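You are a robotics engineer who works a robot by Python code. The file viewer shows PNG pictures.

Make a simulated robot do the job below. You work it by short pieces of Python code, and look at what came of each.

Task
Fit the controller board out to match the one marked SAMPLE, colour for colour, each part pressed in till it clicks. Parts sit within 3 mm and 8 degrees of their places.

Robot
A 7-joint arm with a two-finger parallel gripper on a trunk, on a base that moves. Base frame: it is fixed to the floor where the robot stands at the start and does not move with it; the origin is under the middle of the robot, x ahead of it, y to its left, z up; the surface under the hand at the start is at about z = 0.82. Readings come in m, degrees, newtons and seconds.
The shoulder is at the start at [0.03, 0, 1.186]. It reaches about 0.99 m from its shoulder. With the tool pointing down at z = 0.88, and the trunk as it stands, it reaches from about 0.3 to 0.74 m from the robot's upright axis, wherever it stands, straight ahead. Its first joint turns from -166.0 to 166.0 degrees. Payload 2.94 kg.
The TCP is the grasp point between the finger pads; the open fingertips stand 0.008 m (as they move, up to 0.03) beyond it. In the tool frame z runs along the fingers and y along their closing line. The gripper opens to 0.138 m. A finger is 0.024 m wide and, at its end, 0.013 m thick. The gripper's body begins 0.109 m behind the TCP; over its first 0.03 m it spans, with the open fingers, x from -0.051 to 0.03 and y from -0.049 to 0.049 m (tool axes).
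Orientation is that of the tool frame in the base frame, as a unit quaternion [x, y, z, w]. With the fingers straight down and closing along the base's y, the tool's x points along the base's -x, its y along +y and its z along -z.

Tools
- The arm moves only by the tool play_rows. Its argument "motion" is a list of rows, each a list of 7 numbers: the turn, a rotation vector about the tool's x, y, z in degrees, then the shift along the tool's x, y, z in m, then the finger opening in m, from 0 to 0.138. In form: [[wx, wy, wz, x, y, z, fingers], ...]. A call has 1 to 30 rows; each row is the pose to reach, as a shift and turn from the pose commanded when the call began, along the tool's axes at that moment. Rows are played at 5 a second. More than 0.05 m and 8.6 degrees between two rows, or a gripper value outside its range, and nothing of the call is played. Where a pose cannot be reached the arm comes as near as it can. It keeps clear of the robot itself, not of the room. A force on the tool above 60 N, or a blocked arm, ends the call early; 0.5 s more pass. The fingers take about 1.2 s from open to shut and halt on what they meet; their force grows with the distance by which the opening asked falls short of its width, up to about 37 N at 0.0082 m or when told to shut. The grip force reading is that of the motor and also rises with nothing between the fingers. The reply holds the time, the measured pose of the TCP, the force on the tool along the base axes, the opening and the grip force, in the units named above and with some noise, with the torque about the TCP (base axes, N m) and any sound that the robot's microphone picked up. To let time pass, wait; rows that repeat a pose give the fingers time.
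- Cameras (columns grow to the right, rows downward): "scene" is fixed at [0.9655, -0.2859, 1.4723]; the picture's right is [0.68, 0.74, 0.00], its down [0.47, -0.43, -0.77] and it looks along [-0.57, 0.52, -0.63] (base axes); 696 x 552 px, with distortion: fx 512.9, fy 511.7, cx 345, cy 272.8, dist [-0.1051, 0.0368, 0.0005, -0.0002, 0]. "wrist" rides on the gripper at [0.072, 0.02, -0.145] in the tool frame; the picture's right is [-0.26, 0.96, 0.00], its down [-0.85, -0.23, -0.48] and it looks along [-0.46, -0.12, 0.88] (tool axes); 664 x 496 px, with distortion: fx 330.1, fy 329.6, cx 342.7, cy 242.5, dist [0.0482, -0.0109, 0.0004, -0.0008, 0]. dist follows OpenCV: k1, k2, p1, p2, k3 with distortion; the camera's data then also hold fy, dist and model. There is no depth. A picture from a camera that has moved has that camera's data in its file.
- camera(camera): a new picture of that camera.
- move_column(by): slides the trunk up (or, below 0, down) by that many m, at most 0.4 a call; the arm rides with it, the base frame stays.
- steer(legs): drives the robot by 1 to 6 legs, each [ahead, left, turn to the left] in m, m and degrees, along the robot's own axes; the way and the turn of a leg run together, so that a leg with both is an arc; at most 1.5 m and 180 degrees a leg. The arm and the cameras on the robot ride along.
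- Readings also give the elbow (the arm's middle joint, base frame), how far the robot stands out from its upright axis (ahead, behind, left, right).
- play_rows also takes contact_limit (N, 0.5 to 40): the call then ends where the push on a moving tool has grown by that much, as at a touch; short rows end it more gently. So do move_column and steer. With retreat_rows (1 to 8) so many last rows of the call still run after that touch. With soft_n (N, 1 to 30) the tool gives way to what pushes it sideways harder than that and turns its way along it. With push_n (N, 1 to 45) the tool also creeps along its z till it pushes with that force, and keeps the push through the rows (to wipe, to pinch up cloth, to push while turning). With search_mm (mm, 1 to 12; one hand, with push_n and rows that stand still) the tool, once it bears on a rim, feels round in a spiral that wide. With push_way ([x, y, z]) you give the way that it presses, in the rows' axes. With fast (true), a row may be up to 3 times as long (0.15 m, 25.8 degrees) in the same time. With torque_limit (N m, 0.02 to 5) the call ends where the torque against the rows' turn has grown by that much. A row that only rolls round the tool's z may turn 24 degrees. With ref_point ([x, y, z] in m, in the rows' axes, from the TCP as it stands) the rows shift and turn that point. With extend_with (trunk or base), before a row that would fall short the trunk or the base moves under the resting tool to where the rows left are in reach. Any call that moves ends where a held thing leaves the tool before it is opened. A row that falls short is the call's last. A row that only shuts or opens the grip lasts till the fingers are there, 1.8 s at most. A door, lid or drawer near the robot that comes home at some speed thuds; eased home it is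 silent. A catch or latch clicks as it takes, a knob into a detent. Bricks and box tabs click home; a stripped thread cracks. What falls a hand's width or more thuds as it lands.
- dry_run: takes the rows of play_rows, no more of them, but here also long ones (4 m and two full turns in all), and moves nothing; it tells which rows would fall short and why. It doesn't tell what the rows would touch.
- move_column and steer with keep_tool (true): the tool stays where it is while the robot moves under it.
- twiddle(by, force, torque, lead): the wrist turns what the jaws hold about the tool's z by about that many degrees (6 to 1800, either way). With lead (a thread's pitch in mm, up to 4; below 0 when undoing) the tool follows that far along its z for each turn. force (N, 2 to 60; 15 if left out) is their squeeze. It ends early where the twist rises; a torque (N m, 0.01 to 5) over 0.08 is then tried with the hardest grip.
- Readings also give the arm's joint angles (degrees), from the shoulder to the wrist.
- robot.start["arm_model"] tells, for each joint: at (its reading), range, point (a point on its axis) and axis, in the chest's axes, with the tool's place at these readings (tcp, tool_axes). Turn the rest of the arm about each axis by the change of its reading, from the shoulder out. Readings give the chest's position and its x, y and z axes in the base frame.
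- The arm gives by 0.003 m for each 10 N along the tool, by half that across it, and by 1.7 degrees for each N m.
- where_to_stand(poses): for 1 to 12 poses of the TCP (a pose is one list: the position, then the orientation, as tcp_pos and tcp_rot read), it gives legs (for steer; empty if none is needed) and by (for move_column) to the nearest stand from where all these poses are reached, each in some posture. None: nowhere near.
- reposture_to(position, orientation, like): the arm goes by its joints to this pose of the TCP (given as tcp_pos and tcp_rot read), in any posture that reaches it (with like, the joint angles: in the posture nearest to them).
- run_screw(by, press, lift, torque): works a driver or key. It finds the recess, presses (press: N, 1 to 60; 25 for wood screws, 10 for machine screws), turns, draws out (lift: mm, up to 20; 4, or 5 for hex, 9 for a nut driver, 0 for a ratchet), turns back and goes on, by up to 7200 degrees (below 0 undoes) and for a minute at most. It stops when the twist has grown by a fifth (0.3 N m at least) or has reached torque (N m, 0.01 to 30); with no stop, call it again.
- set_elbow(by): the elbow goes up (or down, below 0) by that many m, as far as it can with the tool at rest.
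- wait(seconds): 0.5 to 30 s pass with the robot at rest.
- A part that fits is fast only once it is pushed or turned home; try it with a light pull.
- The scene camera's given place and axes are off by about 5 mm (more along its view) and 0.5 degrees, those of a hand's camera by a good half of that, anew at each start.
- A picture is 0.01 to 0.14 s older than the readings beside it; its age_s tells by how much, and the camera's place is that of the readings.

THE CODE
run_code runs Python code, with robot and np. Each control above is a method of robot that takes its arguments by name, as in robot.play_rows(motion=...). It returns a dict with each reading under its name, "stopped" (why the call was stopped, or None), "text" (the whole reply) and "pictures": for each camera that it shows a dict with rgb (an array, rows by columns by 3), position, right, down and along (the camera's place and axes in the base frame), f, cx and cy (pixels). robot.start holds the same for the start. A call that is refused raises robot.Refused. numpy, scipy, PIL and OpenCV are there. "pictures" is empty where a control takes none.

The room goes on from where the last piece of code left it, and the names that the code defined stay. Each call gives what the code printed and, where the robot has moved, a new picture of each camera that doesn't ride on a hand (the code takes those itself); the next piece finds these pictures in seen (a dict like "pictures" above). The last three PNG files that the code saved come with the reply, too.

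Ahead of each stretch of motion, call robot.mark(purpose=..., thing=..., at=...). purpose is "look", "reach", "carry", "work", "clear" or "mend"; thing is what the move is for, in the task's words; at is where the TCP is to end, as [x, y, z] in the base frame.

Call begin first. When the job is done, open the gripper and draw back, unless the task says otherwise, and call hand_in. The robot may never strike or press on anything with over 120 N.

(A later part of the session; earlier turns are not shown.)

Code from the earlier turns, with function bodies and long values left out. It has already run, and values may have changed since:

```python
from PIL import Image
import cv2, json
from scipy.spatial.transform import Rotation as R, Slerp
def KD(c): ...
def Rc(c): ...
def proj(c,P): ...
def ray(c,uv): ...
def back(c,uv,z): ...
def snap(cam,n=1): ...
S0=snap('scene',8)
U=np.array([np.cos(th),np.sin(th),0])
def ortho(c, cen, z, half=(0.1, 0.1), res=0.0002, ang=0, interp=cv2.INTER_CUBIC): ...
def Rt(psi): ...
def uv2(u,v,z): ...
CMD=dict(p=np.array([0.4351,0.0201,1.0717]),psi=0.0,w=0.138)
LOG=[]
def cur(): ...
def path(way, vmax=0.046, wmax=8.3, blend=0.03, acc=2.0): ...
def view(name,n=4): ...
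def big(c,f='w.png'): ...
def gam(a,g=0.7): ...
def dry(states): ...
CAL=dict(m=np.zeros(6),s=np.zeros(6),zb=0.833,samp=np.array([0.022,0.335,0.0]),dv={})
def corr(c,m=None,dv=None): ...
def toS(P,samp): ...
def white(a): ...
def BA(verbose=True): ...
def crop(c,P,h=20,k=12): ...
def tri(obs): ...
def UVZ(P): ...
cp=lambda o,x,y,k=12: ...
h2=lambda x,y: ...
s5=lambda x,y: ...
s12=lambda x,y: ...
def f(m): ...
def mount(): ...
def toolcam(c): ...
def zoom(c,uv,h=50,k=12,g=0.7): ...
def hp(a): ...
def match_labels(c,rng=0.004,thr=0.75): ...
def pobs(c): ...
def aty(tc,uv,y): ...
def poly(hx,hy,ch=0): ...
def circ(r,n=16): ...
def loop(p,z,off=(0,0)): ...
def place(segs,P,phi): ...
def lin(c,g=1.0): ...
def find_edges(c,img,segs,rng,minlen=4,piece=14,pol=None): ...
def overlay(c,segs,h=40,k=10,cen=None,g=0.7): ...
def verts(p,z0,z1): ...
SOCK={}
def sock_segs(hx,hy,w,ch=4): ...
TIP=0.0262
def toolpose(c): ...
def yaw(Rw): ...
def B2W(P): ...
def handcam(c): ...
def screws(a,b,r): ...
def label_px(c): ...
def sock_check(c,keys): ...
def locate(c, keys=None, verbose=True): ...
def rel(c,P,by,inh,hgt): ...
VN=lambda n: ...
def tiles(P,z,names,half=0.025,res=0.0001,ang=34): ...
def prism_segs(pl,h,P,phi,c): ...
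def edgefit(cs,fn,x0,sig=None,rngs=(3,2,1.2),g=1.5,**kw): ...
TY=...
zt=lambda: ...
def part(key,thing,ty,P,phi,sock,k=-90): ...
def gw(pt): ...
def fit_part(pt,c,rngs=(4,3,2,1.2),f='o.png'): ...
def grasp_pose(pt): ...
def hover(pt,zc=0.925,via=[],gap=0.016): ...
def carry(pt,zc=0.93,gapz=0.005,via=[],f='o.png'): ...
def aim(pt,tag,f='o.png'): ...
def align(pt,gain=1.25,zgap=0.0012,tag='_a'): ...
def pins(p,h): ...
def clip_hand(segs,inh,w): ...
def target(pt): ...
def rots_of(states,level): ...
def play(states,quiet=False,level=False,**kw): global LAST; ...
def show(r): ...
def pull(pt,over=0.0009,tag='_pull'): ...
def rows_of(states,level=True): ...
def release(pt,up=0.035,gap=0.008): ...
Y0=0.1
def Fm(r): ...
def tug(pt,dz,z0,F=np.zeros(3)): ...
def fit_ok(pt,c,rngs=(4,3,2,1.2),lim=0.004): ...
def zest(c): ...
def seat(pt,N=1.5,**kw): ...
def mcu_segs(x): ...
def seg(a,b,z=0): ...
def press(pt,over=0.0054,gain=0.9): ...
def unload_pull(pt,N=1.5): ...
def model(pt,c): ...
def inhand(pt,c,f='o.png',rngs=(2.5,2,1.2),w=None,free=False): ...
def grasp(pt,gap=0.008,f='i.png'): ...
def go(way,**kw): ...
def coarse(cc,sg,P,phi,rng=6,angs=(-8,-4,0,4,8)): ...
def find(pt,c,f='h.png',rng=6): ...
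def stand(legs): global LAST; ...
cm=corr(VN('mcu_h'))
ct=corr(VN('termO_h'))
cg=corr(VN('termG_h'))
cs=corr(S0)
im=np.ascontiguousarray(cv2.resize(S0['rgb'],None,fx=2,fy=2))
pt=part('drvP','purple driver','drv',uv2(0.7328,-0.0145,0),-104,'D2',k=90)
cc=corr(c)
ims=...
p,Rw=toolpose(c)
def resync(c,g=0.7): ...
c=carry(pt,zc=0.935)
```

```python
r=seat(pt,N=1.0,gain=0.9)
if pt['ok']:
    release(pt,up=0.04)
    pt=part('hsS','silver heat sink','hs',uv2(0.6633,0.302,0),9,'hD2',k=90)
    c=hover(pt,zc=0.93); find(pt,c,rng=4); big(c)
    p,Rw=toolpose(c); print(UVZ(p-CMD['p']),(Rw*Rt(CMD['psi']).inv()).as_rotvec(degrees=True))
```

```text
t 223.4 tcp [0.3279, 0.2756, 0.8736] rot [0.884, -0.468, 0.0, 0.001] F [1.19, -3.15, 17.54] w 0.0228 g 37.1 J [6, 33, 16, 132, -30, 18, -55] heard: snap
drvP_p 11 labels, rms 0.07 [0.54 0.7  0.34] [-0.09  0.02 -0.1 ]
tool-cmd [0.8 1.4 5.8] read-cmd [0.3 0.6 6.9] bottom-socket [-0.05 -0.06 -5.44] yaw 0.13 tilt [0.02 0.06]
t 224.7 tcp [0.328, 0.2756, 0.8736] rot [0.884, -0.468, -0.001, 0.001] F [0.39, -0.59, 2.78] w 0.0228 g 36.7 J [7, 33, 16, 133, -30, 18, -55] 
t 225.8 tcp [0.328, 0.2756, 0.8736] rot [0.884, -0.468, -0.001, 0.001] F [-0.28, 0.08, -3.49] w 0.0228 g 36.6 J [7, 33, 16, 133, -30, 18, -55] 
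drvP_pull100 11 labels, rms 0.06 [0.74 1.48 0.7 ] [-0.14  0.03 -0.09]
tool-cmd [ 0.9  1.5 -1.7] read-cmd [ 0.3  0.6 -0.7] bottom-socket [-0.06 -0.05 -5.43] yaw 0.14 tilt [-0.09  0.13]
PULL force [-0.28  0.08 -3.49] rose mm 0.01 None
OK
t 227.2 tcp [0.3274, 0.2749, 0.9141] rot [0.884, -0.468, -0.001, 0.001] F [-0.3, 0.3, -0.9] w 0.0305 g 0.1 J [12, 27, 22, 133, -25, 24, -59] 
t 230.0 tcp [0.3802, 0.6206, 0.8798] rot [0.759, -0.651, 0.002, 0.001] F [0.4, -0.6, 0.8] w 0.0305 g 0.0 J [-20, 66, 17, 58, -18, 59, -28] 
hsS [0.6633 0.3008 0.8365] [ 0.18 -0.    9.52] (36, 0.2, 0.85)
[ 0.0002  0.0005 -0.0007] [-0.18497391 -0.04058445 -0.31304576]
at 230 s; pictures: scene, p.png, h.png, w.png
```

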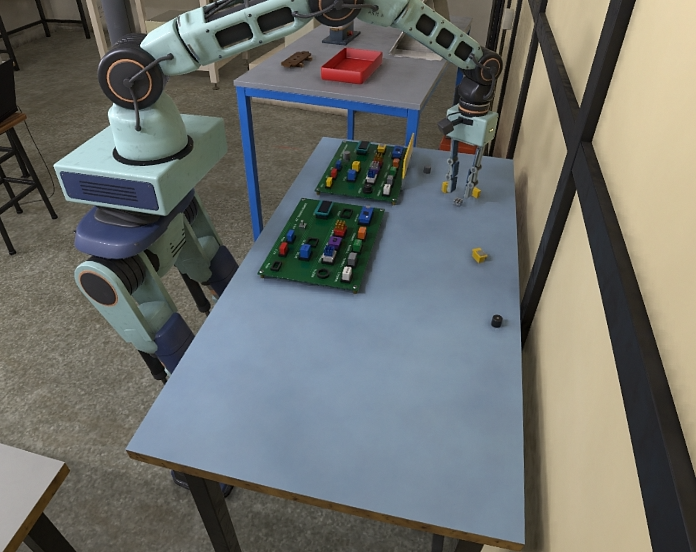

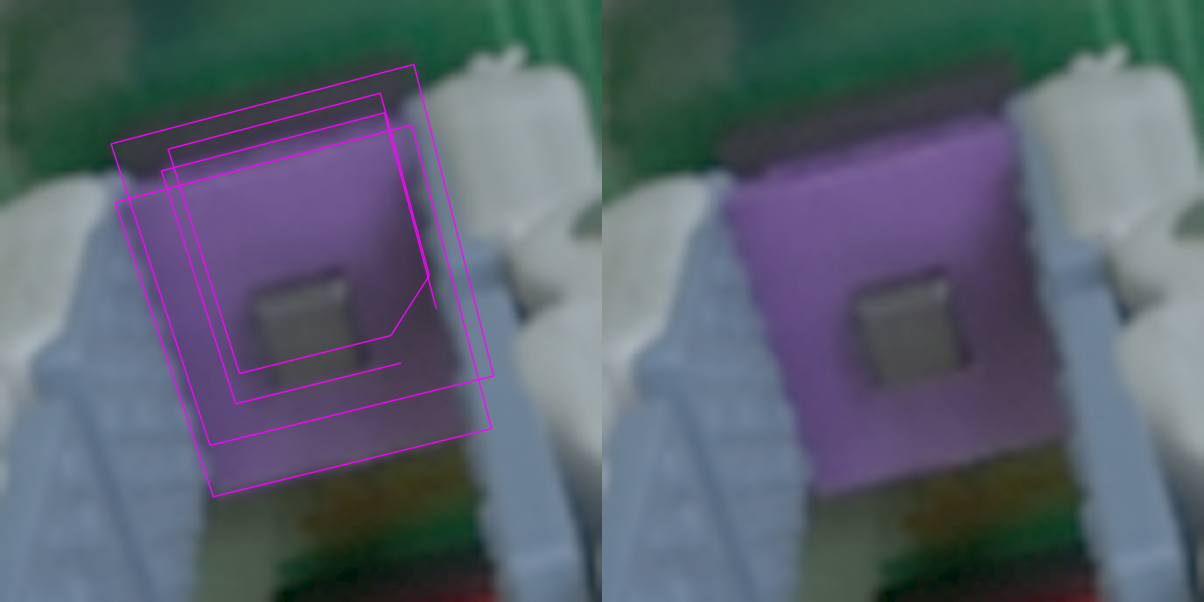

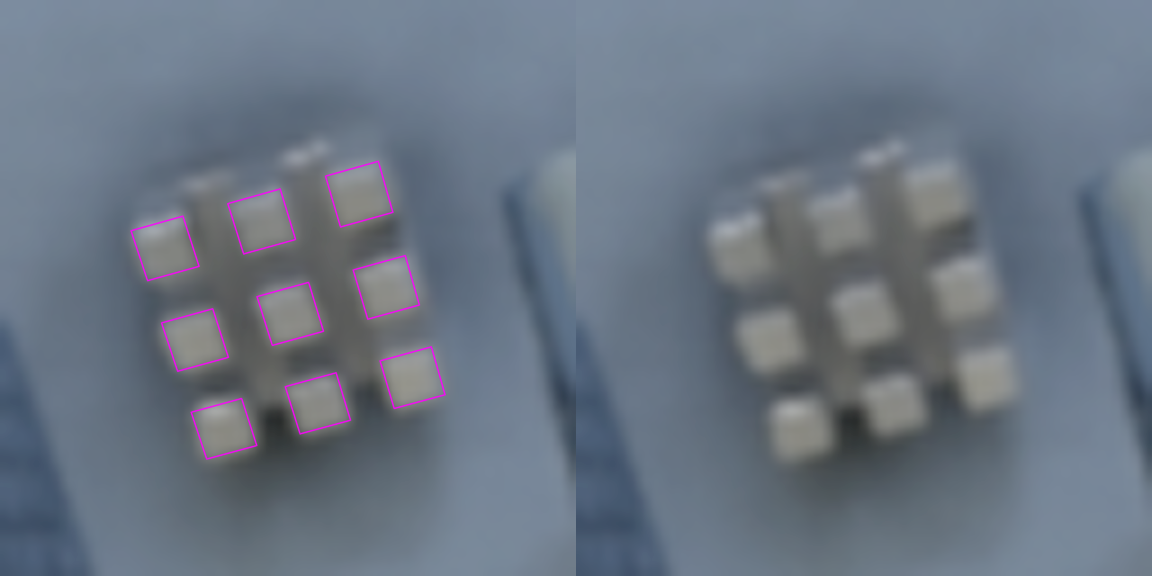

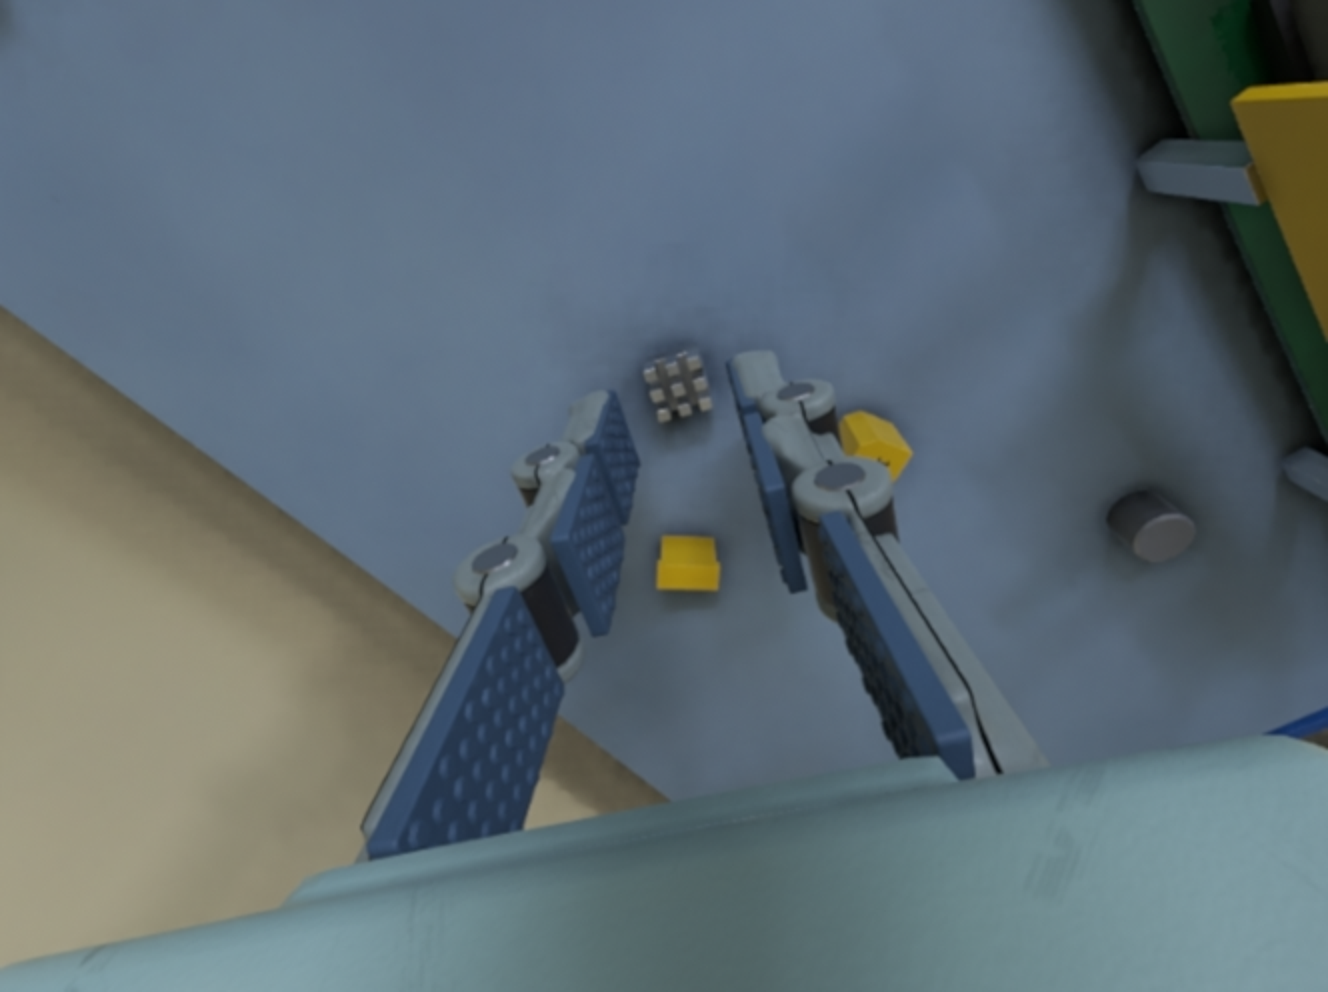

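```python
grasp(pt)
c=carry(pt,zc=0.932)
```

```text
t 231.3 tcp [0.3831, 0.6206, 0.8526] rot [0.762, -0.647, 0.001, 0.002] F [-0.8, 0.3, 0.1] w 0.0244 g 0.0 J [-20, 68, 16, 57, -18, 57, -29] 
in hand [-0.37, 0.88, -16.26, -89.73] (35, 0.23, 1.02)
t 232.0 tcp [0.383, 0.6206, 0.8526] rot [0.762, -0.647, 0.001, 0.002] F [-0.14, 0.29, 0.1] w 0.0172 g 36.9 J [-20, 68, 16, 56, -18, 57, -29] 
in hand [-0.68, 0.13, -16.25, -89.98] (22, 0.23, 0.44)
t 235.1 tcp [0.3272, 0.2776, 0.8917] rot [0.883, -0.47, -0.001, 0.0] F [-0.1, -1.0, 0.0] w 0.0172 g 36.7 J [8, 30, 18, 133, -27, 20, -57] 
hsS_s 10 labels, rms 0.05 [ 0.02 -0.33  1.93] [-0.04  0.01 -0.08]
tool-cmd [-0.1  1.  -1.1] read-cmd [-0.1  0.3 -0.9] bottom-socket [-0.08  1.04  3.88] yaw -0.13 tilt [0.   0.15]
at 235 s; pictures: scene, g.png, i.png, o.png
```

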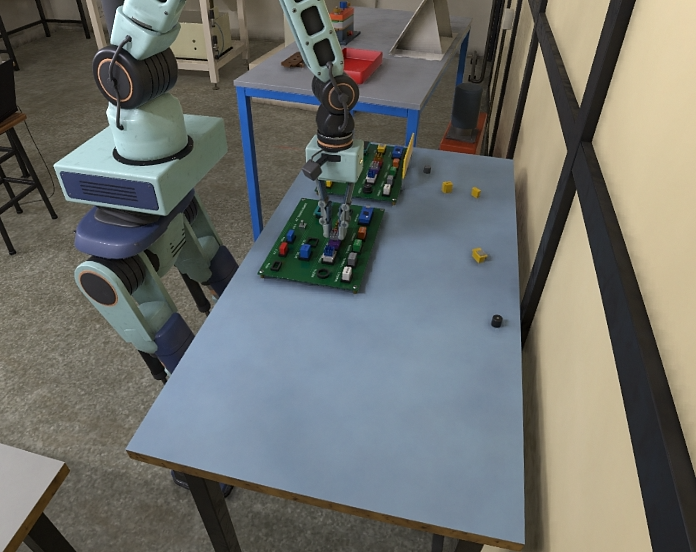

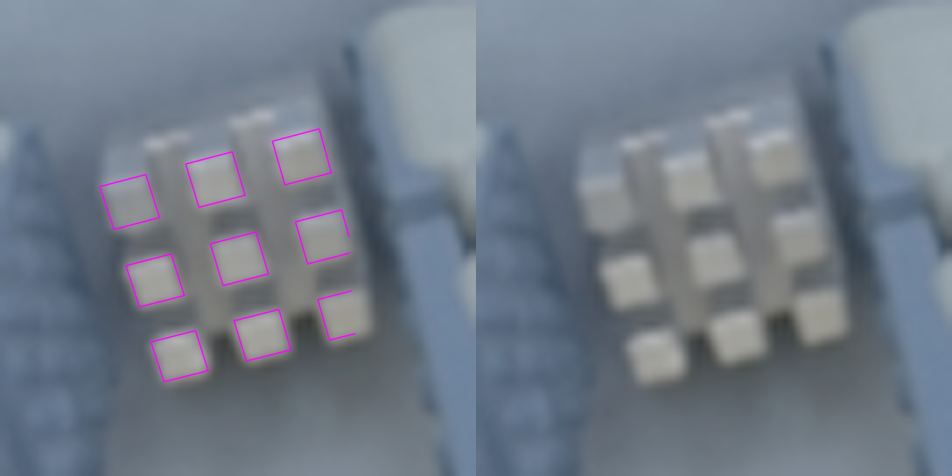

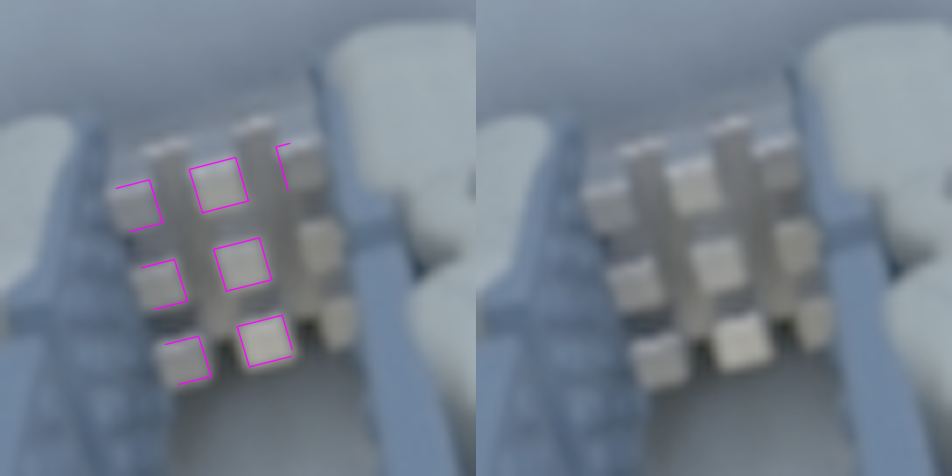

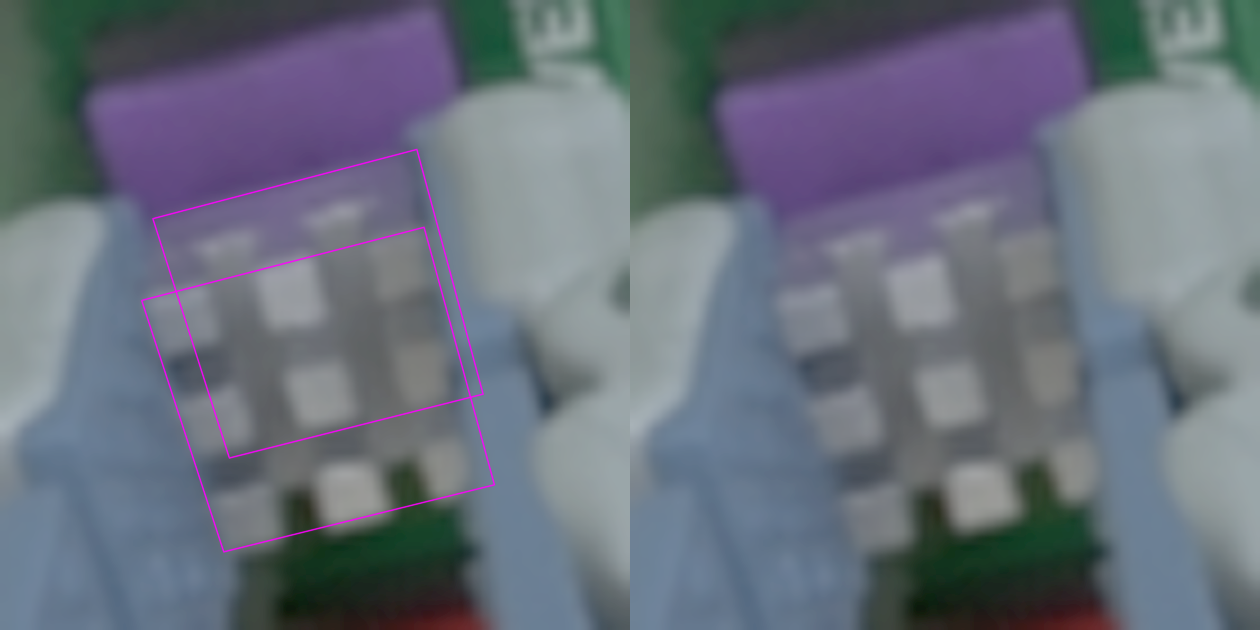

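```python
r=seat(pt,N=0.8,gain=0.9)
CMD['lean']=0.0; CMD['lean_to']=0.0
RL=lambda a: R.from_euler('y',-a,degrees=True)
def rots_of(states,level):
    E=(CMD['R']*(Rt(CMD['psi'])*RL(CMD['lean'])).inv()).as_rotvec(); n=len(states)
    return [R.from_rotvec(E*(max(0,1-(i+1)/min(n,3)) if level else 1))*Rt(s[3])*RL(CMD['lean']+(CMD['lean_to']-CMD['lean'])*min(1,(i+1)/(0.7*n))) for i,s in enumerate(states)]
_play=play
def play(states,**kw):
    r=_play(states,**kw); CMD['lean']=CMD['lean_to']; return r
_view=view
def view(name,n=4): c=_view(name,n); c['lean']=CMD['lean']; return c
MP,MR,_=mount()
def toolcam(c):
    L=RL(c.get('lean',0.0)); o=dict(c); o['position']=L.apply(MP); o['right'],o['down'],o['along']=(L*MR).as_matrix().T
    return corr(o,CAL['m'],np.zeros(6))
def grasp_pose(pt):
    a=np.radians(CMD['lean_to']); return pt['P']+R.from_euler('z',pt['phi']+pt['k'],degrees=True).apply([-(TIP-0.003)*np.sin(a),0,TIP*np.cos(a)-TY[pt['ty']]['d']*1e-3])
TY['buz']=dict(pl=circ(8.85,12),h=16.5,d=6.5,prism=False,round=True,only=np.r_[loop(circ(9,12),0),loop(circ(1.9,6),0.3)])
if pt['ok']:
    release(pt)
    pt=part('buz','buzzer','buz',uv2(0.7572,-0.0888,0),34,'buz',k=0); CMD['lean_to']=10.0
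    print((Rt(34)*RL(10)).apply([0,0,1])@U)
    assert (Rt(34)*RL(10)).apply([0,0,1])@U>0.1
    c=hover(pt,zc=0.93); find(pt,c,rng=5); big(c)
    p,Rw=toolpose(c); print(UVZ(p-CMD['p']),(Rw*Rt(CMD['psi']).inv()).as_rotvec(degrees=True))
```

```text
t 237.2 tcp [0.3276, 0.2752, 0.8846] rot [0.882, -0.471, 0.0, 0.001] F [-0.57, -4.08, 17.97] w 0.0172 g 36.9 J [7, 32, 17, 133, -28, 19, -56] heard: snap
hsS_p 10 labels, rms 0.06 [-0.9   0.19  1.41] [-0.1  -0.03 -0.03]
tool-cmd [-0.1  0.8  5. ] read-cmd [-1.2 -1.   6.1] bottom-socket [ 0.03 -0.17 -4.02] yaw -0.21 tilt [ 0.06 -0.03]
t 238.5 tcp [0.3277, 0.2752, 0.8846] rot [0.882, -0.471, 0.0, 0.001] F [0.19, -2.75, -0.02] w 0.0172 g 37.2 J [7, 31, 17, 133, -28, 19, -56] 
t 239.4 tcp [0.3276, 0.2751, 0.8846] rot [0.882, -0.471, 0.0, 0.0] F [0.63, -2.33, -0.77] w 0.0172 g 37.0 J [7, 31, 17, 133, -28, 19, -56] 
hsS_pull106 10 labels, rms 0.05 [-0.78  0.11  1.31] [-0.12 -0.05 -0.01]
tool-cmd [ 0.   0.9 -1.2] read-cmd [-1.1 -0.8 -0.2] bottom-socket [-0.02 -0.23 -4.02] yaw -0.14 tilt [0.06 0.01]
PULL force [ 0.63 -2.33 -0.77] rose mm -0.0 None
t 240.3 tcp [0.3276, 0.2752, 0.8846] rot [0.882, -0.471, 0.0, 0.0] F [2.14, -1.93, -0.29] w 0.0172 g 36.5 J [7, 31, 17, 133, -28, 19, -56] 
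hsS_pull107 10 labels, rms 0.05 [-0.78  0.19  1.39] [-0.1  -0.06 -0.02]
tool-cmd [ 0.   1.  -1.9] read-cmd [-1.  -0.7 -0.8] bottom-socket [-0.04 -0.22 -3.99] yaw -0.14 tilt [ 0.05 -0.01]
PULL force [ 2.14 -1.93 -0.29] rose mm 0.03 None
t 241.2 tcp [0.3279, 0.276, 0.8856] rot [0.882, -0.471, 0.0, 0.0] F [1.57, -1.94, 0.73] w 0.0172 g 36.7 J [7, 31, 17, 133, -28, 19, -56] heard: pop
hsS_pull108 10 labels, rms 0.05 [1.38 0.39 0.06] [-0.   -0.07 -0.04]
tool-cmd [-0.1  1.4 -1.2] read-cmd [-0.3 -0.2 -0.5] bottom-socket [-0.16  0.22 -2.7 ] yaw -0.17 tilt [0.03 0.01]
PULL force [ 1.57 -1.94  0.73] rose mm 1.32 pop
NOT OK
at 241 s; pictures: scene, p.png
```

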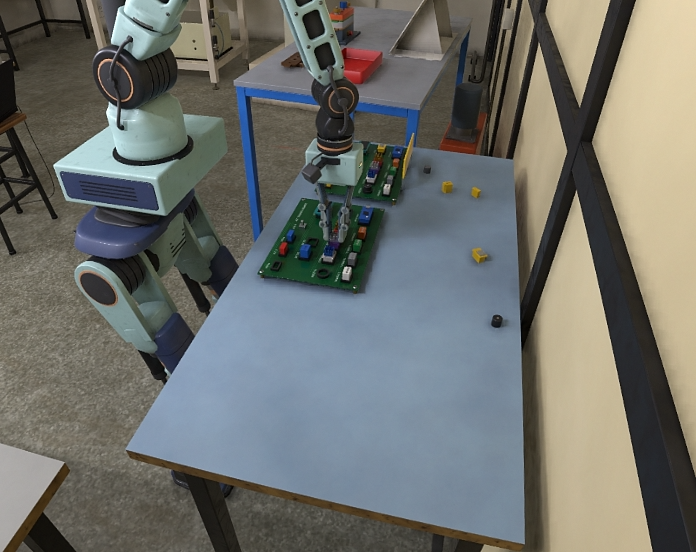

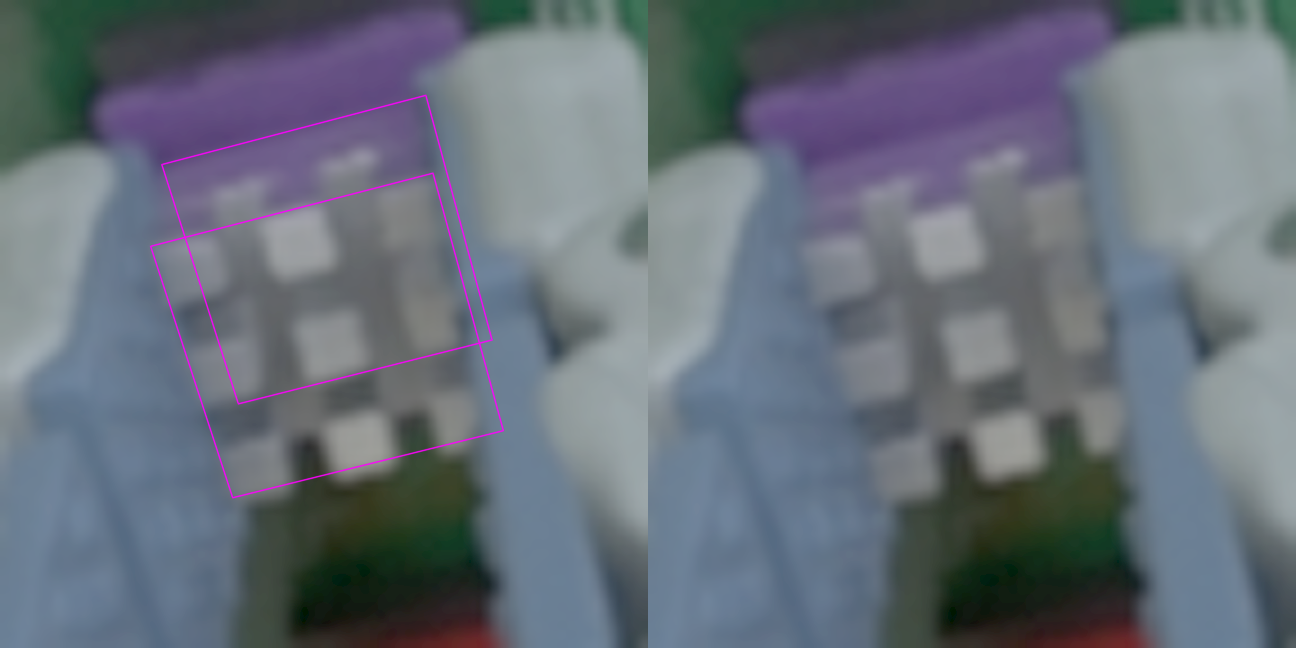

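```python
s_seat=VN('hsS_pull107')['cmd'].copy(); zs_seat=toolpose(VN('hsS_p'))[0][2]
s=cur(); s[2]+=0.0068; s[:3]+=uv2(0.0001,-0.0007,0)
robot.mark(purpose='mend',thing='purple driver with silver heat sink',at=[float(s[0]),float(s[1]),float(zs_seat)])
go([s]); aim(pt,'_m1','o.png')
P,by=B2W(SOCK['D2']['P']); Pq=P.copy(); Pq[2]=CAL['zb']+0.017
sg=np.r_[place(loop(poly(11.5,13),0),Pq,by),place(loop(poly(12.4,13.9),0),P,by)]
cs=[corr(VN(n)) for n in['hsS_s','hsS_pull107','hsS_m1']]
Image.fromarray(np.vstack([np.hstack([overlay(cc,s,32,8,(338,202),0.55) for cc in cs]) for s in(sg,sg[:0])])).save('o.png')
for l in LOG[-6:]: print(l[2]['time'],l[2]['force'],l[2].get('mean force'),l[2]['ft_torque'],l[2].get('heard'))
```

```text
t 242.0 tcp [0.3285, 0.2754, 0.8927] rot [0.882, -0.471, 0.0, 0.0] F [0.1, -0.2, -0.9] w 0.0172 g 37.0 J [9, 30, 18, 133, -27, 20, -58] 
hsS_m1 10 labels, rms 0.06 [1.03 0.74 0.73] [-0.05 -0.02 -0.08]
tool-cmd [-0.   1.5 -1.5] read-cmd [-0.3 -0.4 -0.2] bottom-socket [ 0.04 -0.27  3.83] yaw -0.12 tilt [0.05 0.11]
237.2 [-0.6, -3.7, 17.9] [-0.57, -4.08, 17.97] [-0.1, -0.04, 0.0] snap
238.5 [0.0, -2.9, 0.0] [0.19, -2.75, -0.02] [-0.07, -0.09, 0.03] None
239.4 [2.0, -2.0, -0.7] [0.63, -2.33, -0.77] [-0.1, -0.09, 0.01] None
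240.3 [1.9, -2.2, -0.6] [2.14, -1.93, -0.29] [-0.12, -0.09, 0.03] None
241.2 [1.4, -1.5, 0.9] [1.57, -1.94, 0.73] [-0.07, -0.05, 0.02] pop
242.0 [0.1, -0.2, -0.9] None [0.0, 0.01, 0.01] None
at 242 s; pictures: scene, o.png
```

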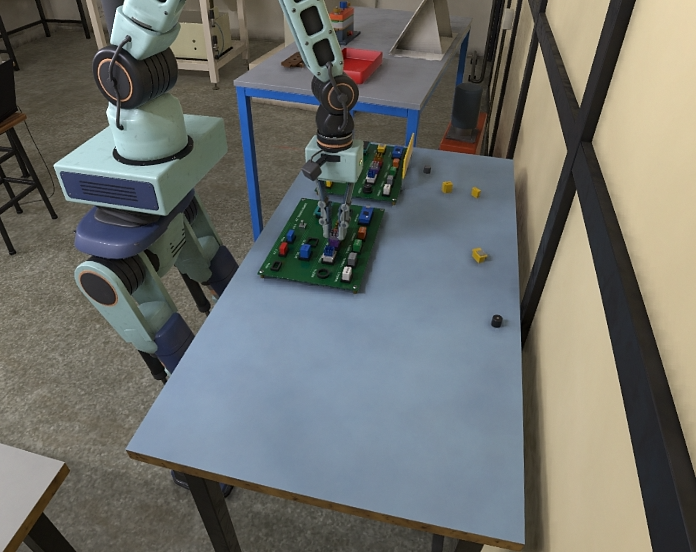

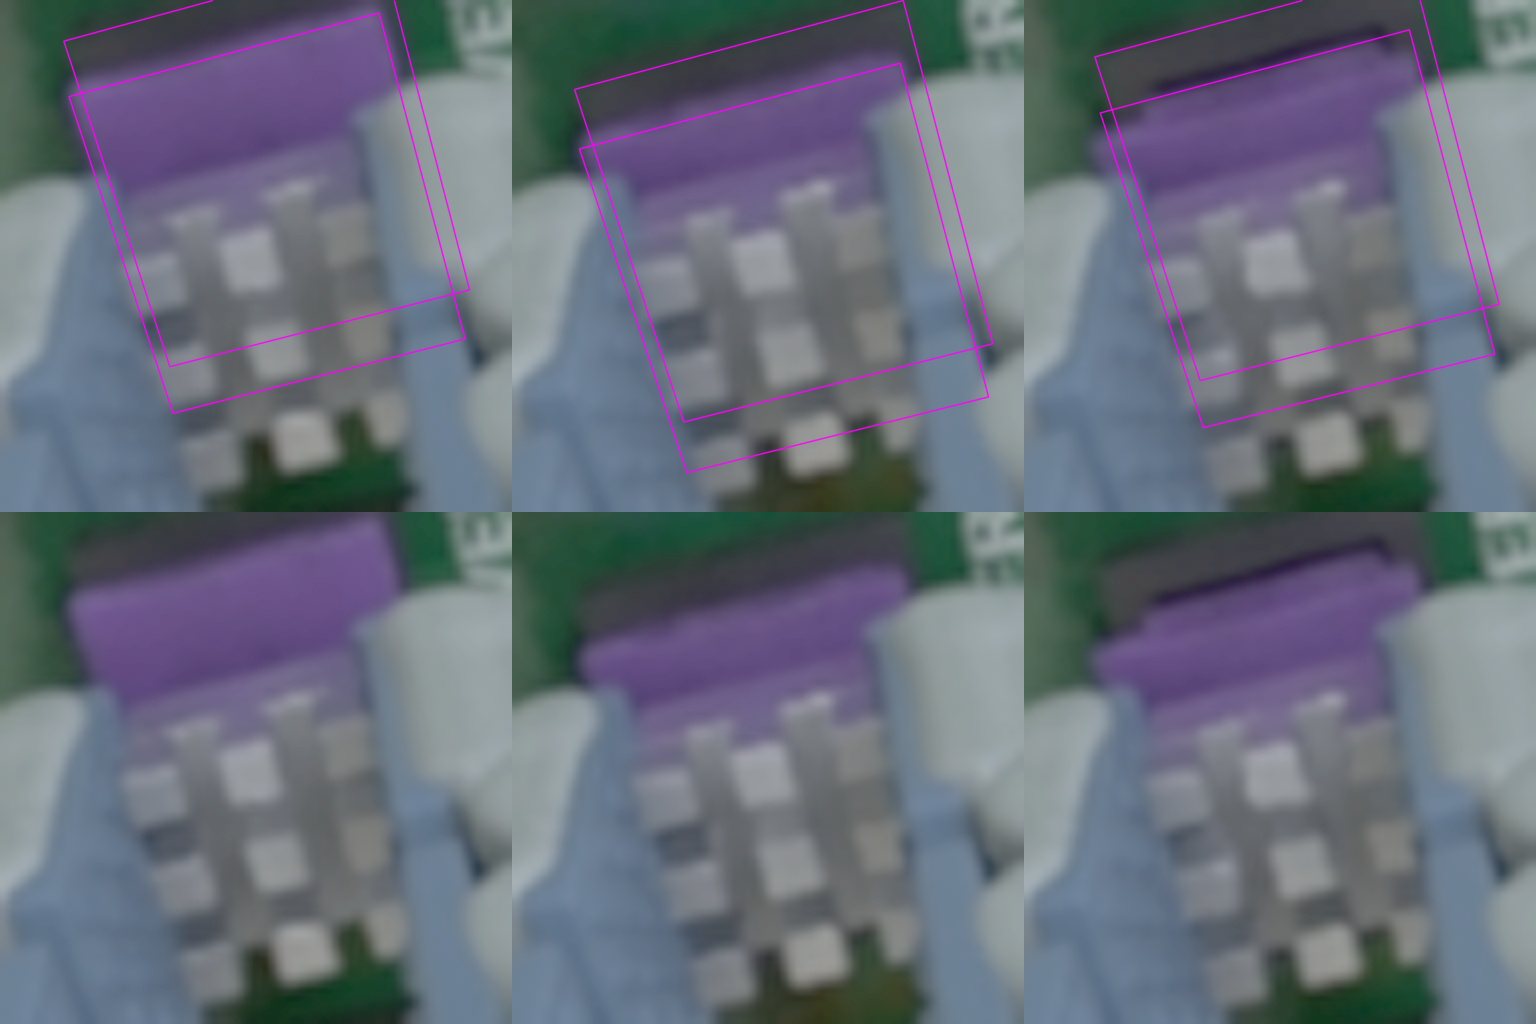

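```python
s=cur(); z0=s[2]; zc=VN('hsS_p')['cmd'][2]
st=[np.r_[s[:2],z,s[3:]] for z in np.linspace(z0,zc-0.0005,8)[1:]]
r=play(st+[st[-1]]*2,contact_limit=30); aim(pt,'_m2',None); print(r['force'],r['ft_torque'])
if r.get('heard')=='snap':
    s0=cur(); s=cur(); s[2]=zc+0.0056
    r=play([s0+(s-s0)*t for t in(0.4,0.7,0.88,0.96,1,1,1)]); aim(pt,'_m3','p.png'); print(r['force'],r['ft_torque'])
```

```text
t 243.9 tcp [0.3282, 0.2754, 0.8842] rot [0.882, -0.471, 0.0, 0.0] F [-2.55, -2.16, 18.14] w 0.0172 g 37.0 J [7, 32, 17, 133, -28, 19, -56] heard: snap
hsS_m2 10 labels, rms 0.05 [-0.01 -0.26 -0.21] [-0.05  0.05 -0.06]
tool-cmd [0.  1.6 5.6] read-cmd [-0.5 -0.2  6.2] bottom-socket [ 0.02 -0.22 -3.94] yaw -0.15 tilt [-0.06  0.05]
[-2.4, -1.8, 17.8] [-0.07, 0.06, -0.03]
t 245.4 tcp [0.3282, 0.2754, 0.8842] rot [0.882, -0.471, 0.0, 0.0] F [-0.79, 0.02, 2.77] w 0.0172 g 36.6 J [8, 31, 17, 133, -28, 19, -57] 
hsS_m3 10 labels, rms 0.05 [ 0.23 -1.11  0.92] [-0.13 -0.02 -0.08]
tool-cmd [-0.1  1.5 -0.4] read-cmd [-0.5 -0.2  0.1] bottom-socket [-0.02 -0.24 -3.85] yaw -0.17 tilt [0.06 0.17]
[-0.2, 0.7, 3.1] [-0.02, 0.02, 0.0]
at 245 s; pictures: scene, p.png
```

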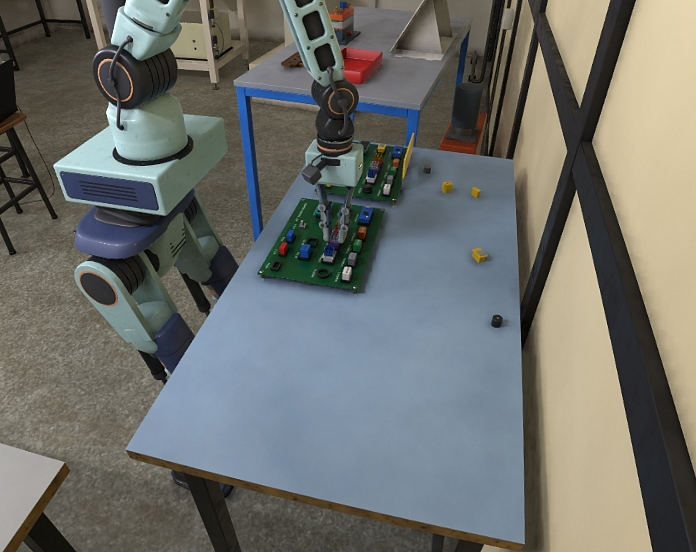

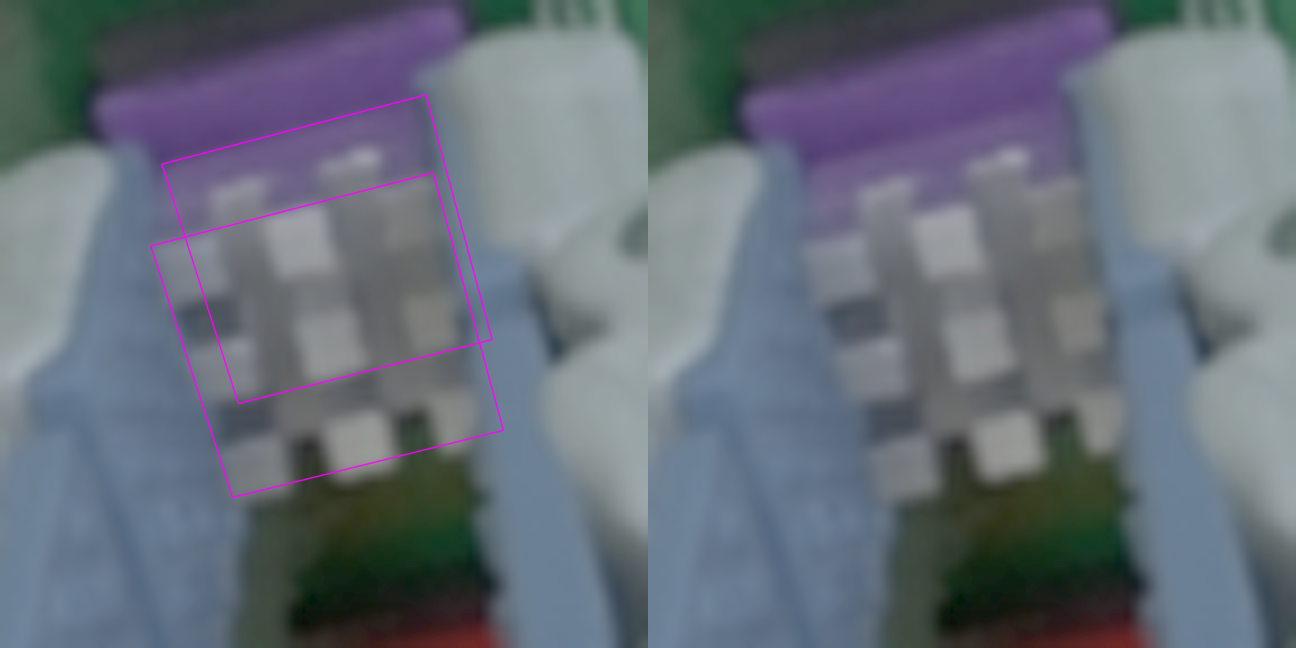

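```python
z0=pt['d'][2]
s0=cur(); s=cur(); s[2]+=0.0018
r=play([s0+(s-s0)*t for t in(0.4,0.7,0.9,1,1,1)]); aim(pt,'_m4',None); print(r['force'],r['ft_torque'],(pt['d'][2]-z0)*1e3)
```

```text
t 246.7 tcp [0.3282, 0.2754, 0.8842] rot [0.882, -0.471, 0.0, 0.0] F [-0.24, 0.12, -4.07] w 0.0172 g 36.7 J [8, 31, 17, 133, -28, 19, -57] 
hsS_m4 10 labels, rms 0.05 [ 0.18 -1.01  1.03] [-0.11 -0.01 -0.08]
tool-cmd [-0.   1.5 -2.2] read-cmd [-0.5 -0.2 -1.7] bottom-socket [-0.01 -0.24 -3.84] yaw -0.16 tilt [0.02 0.15]
[-0.8, -0.8, -2.7] [0.02, 0.0, 0.01] 0.011092279981084197
at 247 s; pictures: scene
```

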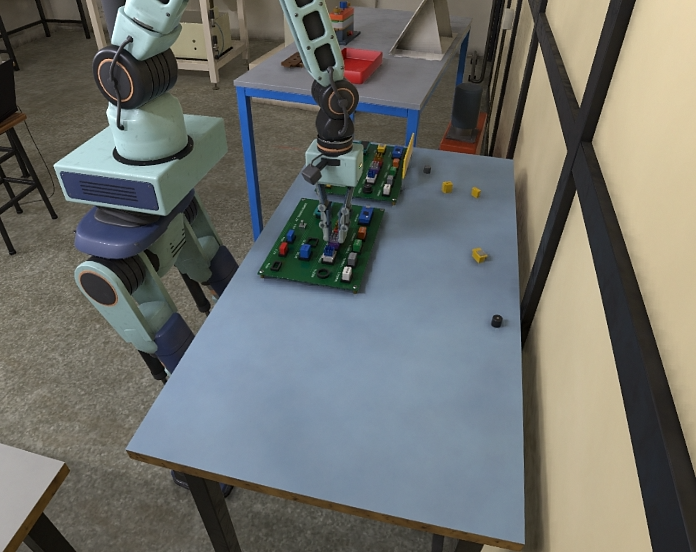

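```python
pt['ok']=True
release(pt)
pt=part('buz','buzzer','buz',uv2(0.7572,-0.0888,0),34,'buz',k=0); CMD['lean_to']=10.0
assert (Rt(34)*RL(10)).apply([0,0,1])@U>0.1
c=hover(pt,zc=0.93); find(pt,c,rng=5); big(c)
p,Rw=toolpose(c); print(UVZ(p-CMD['p']),(Rw*Rt(CMD['psi']).inv()).as_rotvec(degrees=True))
```

```text
t 248.1 tcp [0.3293, 0.2769, 0.9208] rot [0.882, -0.471, 0.0, 0.0] F [-1.2, 0.7, 0.4] w 0.0256 g 0.1 J [12, 26, 23, 133, -24, 25, -60] 
t 251.4 tcp [0.6782, 0.3496, 0.8825] rot [-0.292, 0.952, 0.028, 0.083] F [-0.1, -0.6, -0.4] w 0.0344 g 0.1 J [8, 61, 2, 66, 0, 44, -9] 
buz [ 0.7573 -0.0889  0.8393] [1.5e-01 2.0e-02 3.4e+01] (18, 0.17, 0.8)
[ 0.0017  0.0001 -0.0014] [0.19764749 0.15445408 0.11925208]
at 251 s; pictures: scene, h.png, w.png
```

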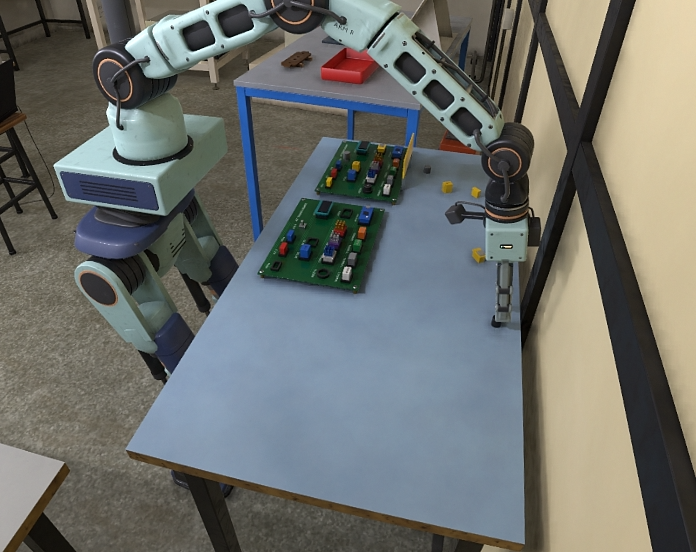

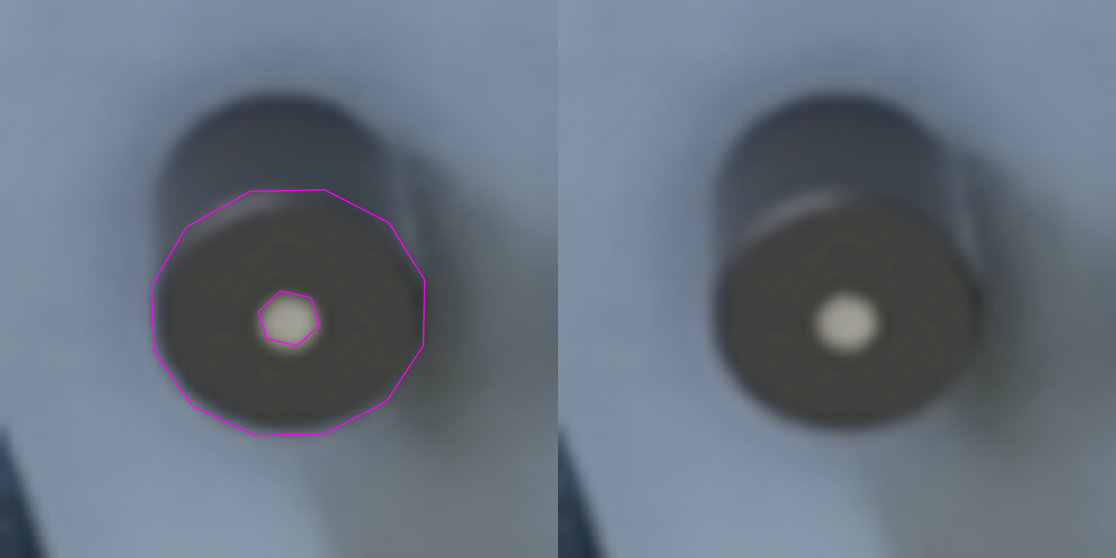

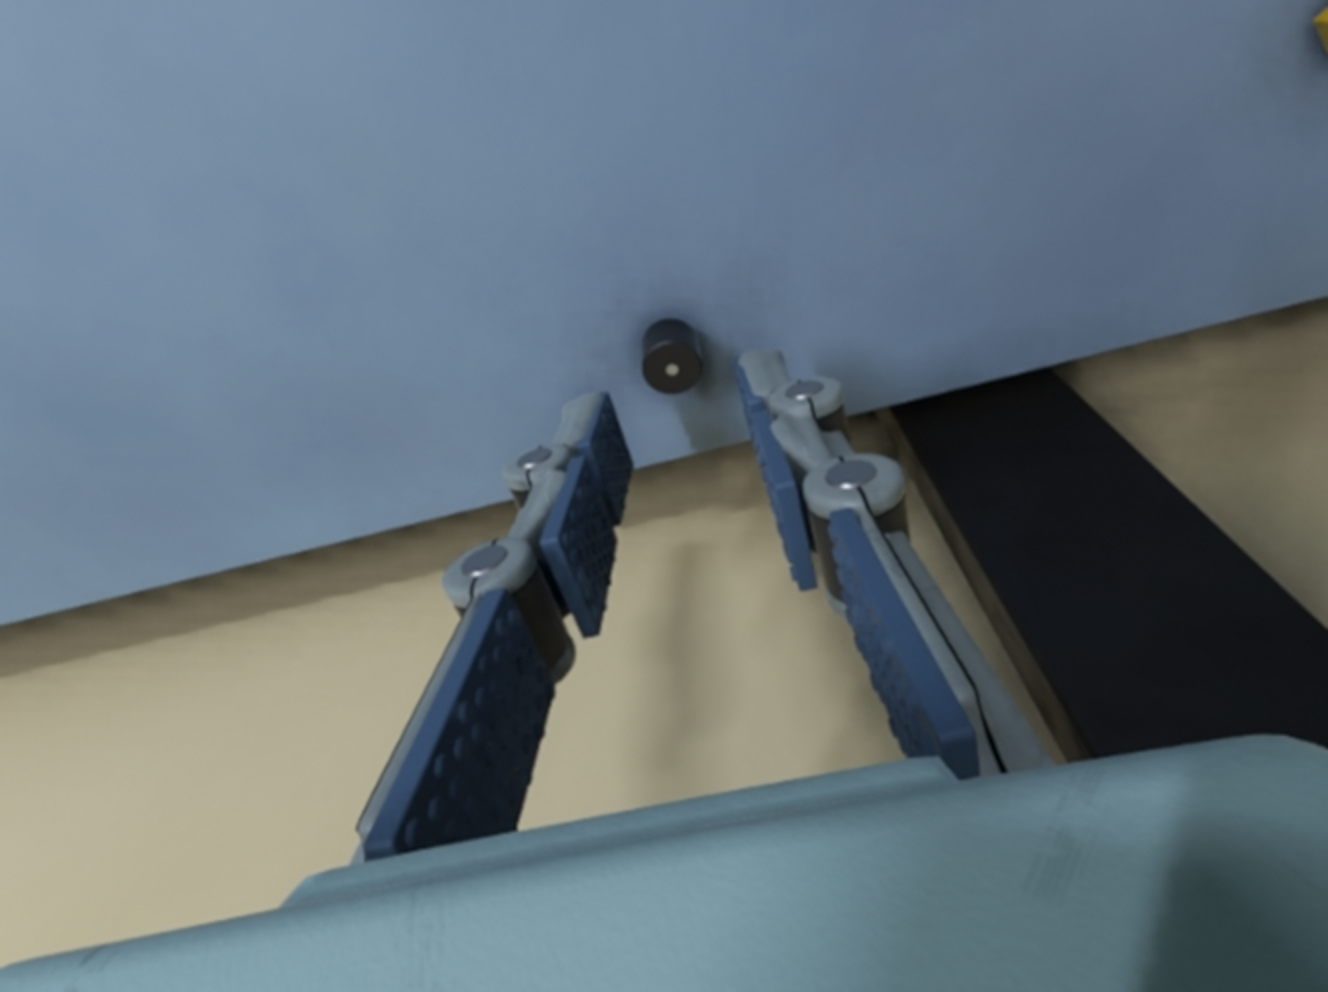

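```python
TY['buz']['only']=np.r_[loop(circ(9,12),0),loop(circ(2,6),0.8),loop(circ(9,12),-16.5)[[5,6,7]]]
def grasp(pt,gap=0.008,f='i.png'):
    c=VN(pt['key']+'_h'); p,Rw=toolpose(c); tip=p+Rw.apply([0,0,TIP]); g=grasp_pose(pt)
    g[:2]-=0.7*(tip-CMD['p'])[:2]; psi=pt['phi']+pt['k']
    robot.mark(purpose='reach',thing=pt['thing'],at=[float(a) for a in g])
    go([np.r_[g,psi,gw(pt)+gap]],vmax=0.02)
    c=view(pt['key']+'_g',4); locate(c); pt['inh']=np.array([23*np.sin(np.radians(CMD['lean'])),Y0,(pt['P'][2]-zest(c))*1e3,-pt['k']],float); c['obs']=[]
    inhand(pt,c,'g.png',(3,2,1.2),gw(pt)+gap,True); dy=pt['inh'][1]-Y0
    s=cur(); st=[]
    if 0.9<abs(dy)<3: s[:3]+=R.from_euler('z',psi,degrees=True).apply([0,dy*1e-3,0]); st=[s.copy()]
    s[4]=0; r=play(st+[s])
    c=view(pt['key']+'_c',5); locate(c); pt['inh'][2]=(pt['P'][2]-zest(c))*1e3; pt['inh'][1]=Y0
    inhand(pt,c,f,(2,1.5,1.2))
    assert abs(r['width']-gw(pt))<0.003, 'width off'
grasp(pt)
c=carry(pt,zc=0.925)
```

```text
t 252.6 tcp [0.6742, 0.3466, 0.8574] rot [-0.292, 0.952, 0.027, 0.083] F [0.4, 1.1, 0.3] w 0.0271 g 0.0 J [9, 62, 2, 67, 0, 40, -9] 
in hand [4.19, 0.0, -18.07, -0.0] (20, 0.17, 1.51)
t 253.4 tcp [0.6732, 0.3466, 0.858] rot [-0.292, 0.952, 0.028, 0.083] F [-0.4, -0.02, 0.17] w 0.018 g 36.6 J [9, 62, 2, 67, 0, 41, -9] 
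in hand [4.38, 0.06, -18.97, 0.0] (13, 0.22, 1.27)
t 256.3 tcp [0.373, 0.1973, 0.8838] rot [-0.292, 0.952, 0.027, 0.083] F [0.4, 0.8, -0.3] w 0.018 g 36.6 J [12, 28, 4, 142, 2, 0, -12] 
buz_s 5 labels, rms 0.07 [ 0.05 -0.1   0.92] [-0.06  0.03  0.01]
tool-cmd [-0.3  0.8  0.2] read-cmd [-2.5  0.7  1. ] bottom-socket [-0.24  0.92  5.23] yaw 0.13 tilt [0.11 0.16]
at 256 s; pictures: scene, g.png, i.png, o.png
```

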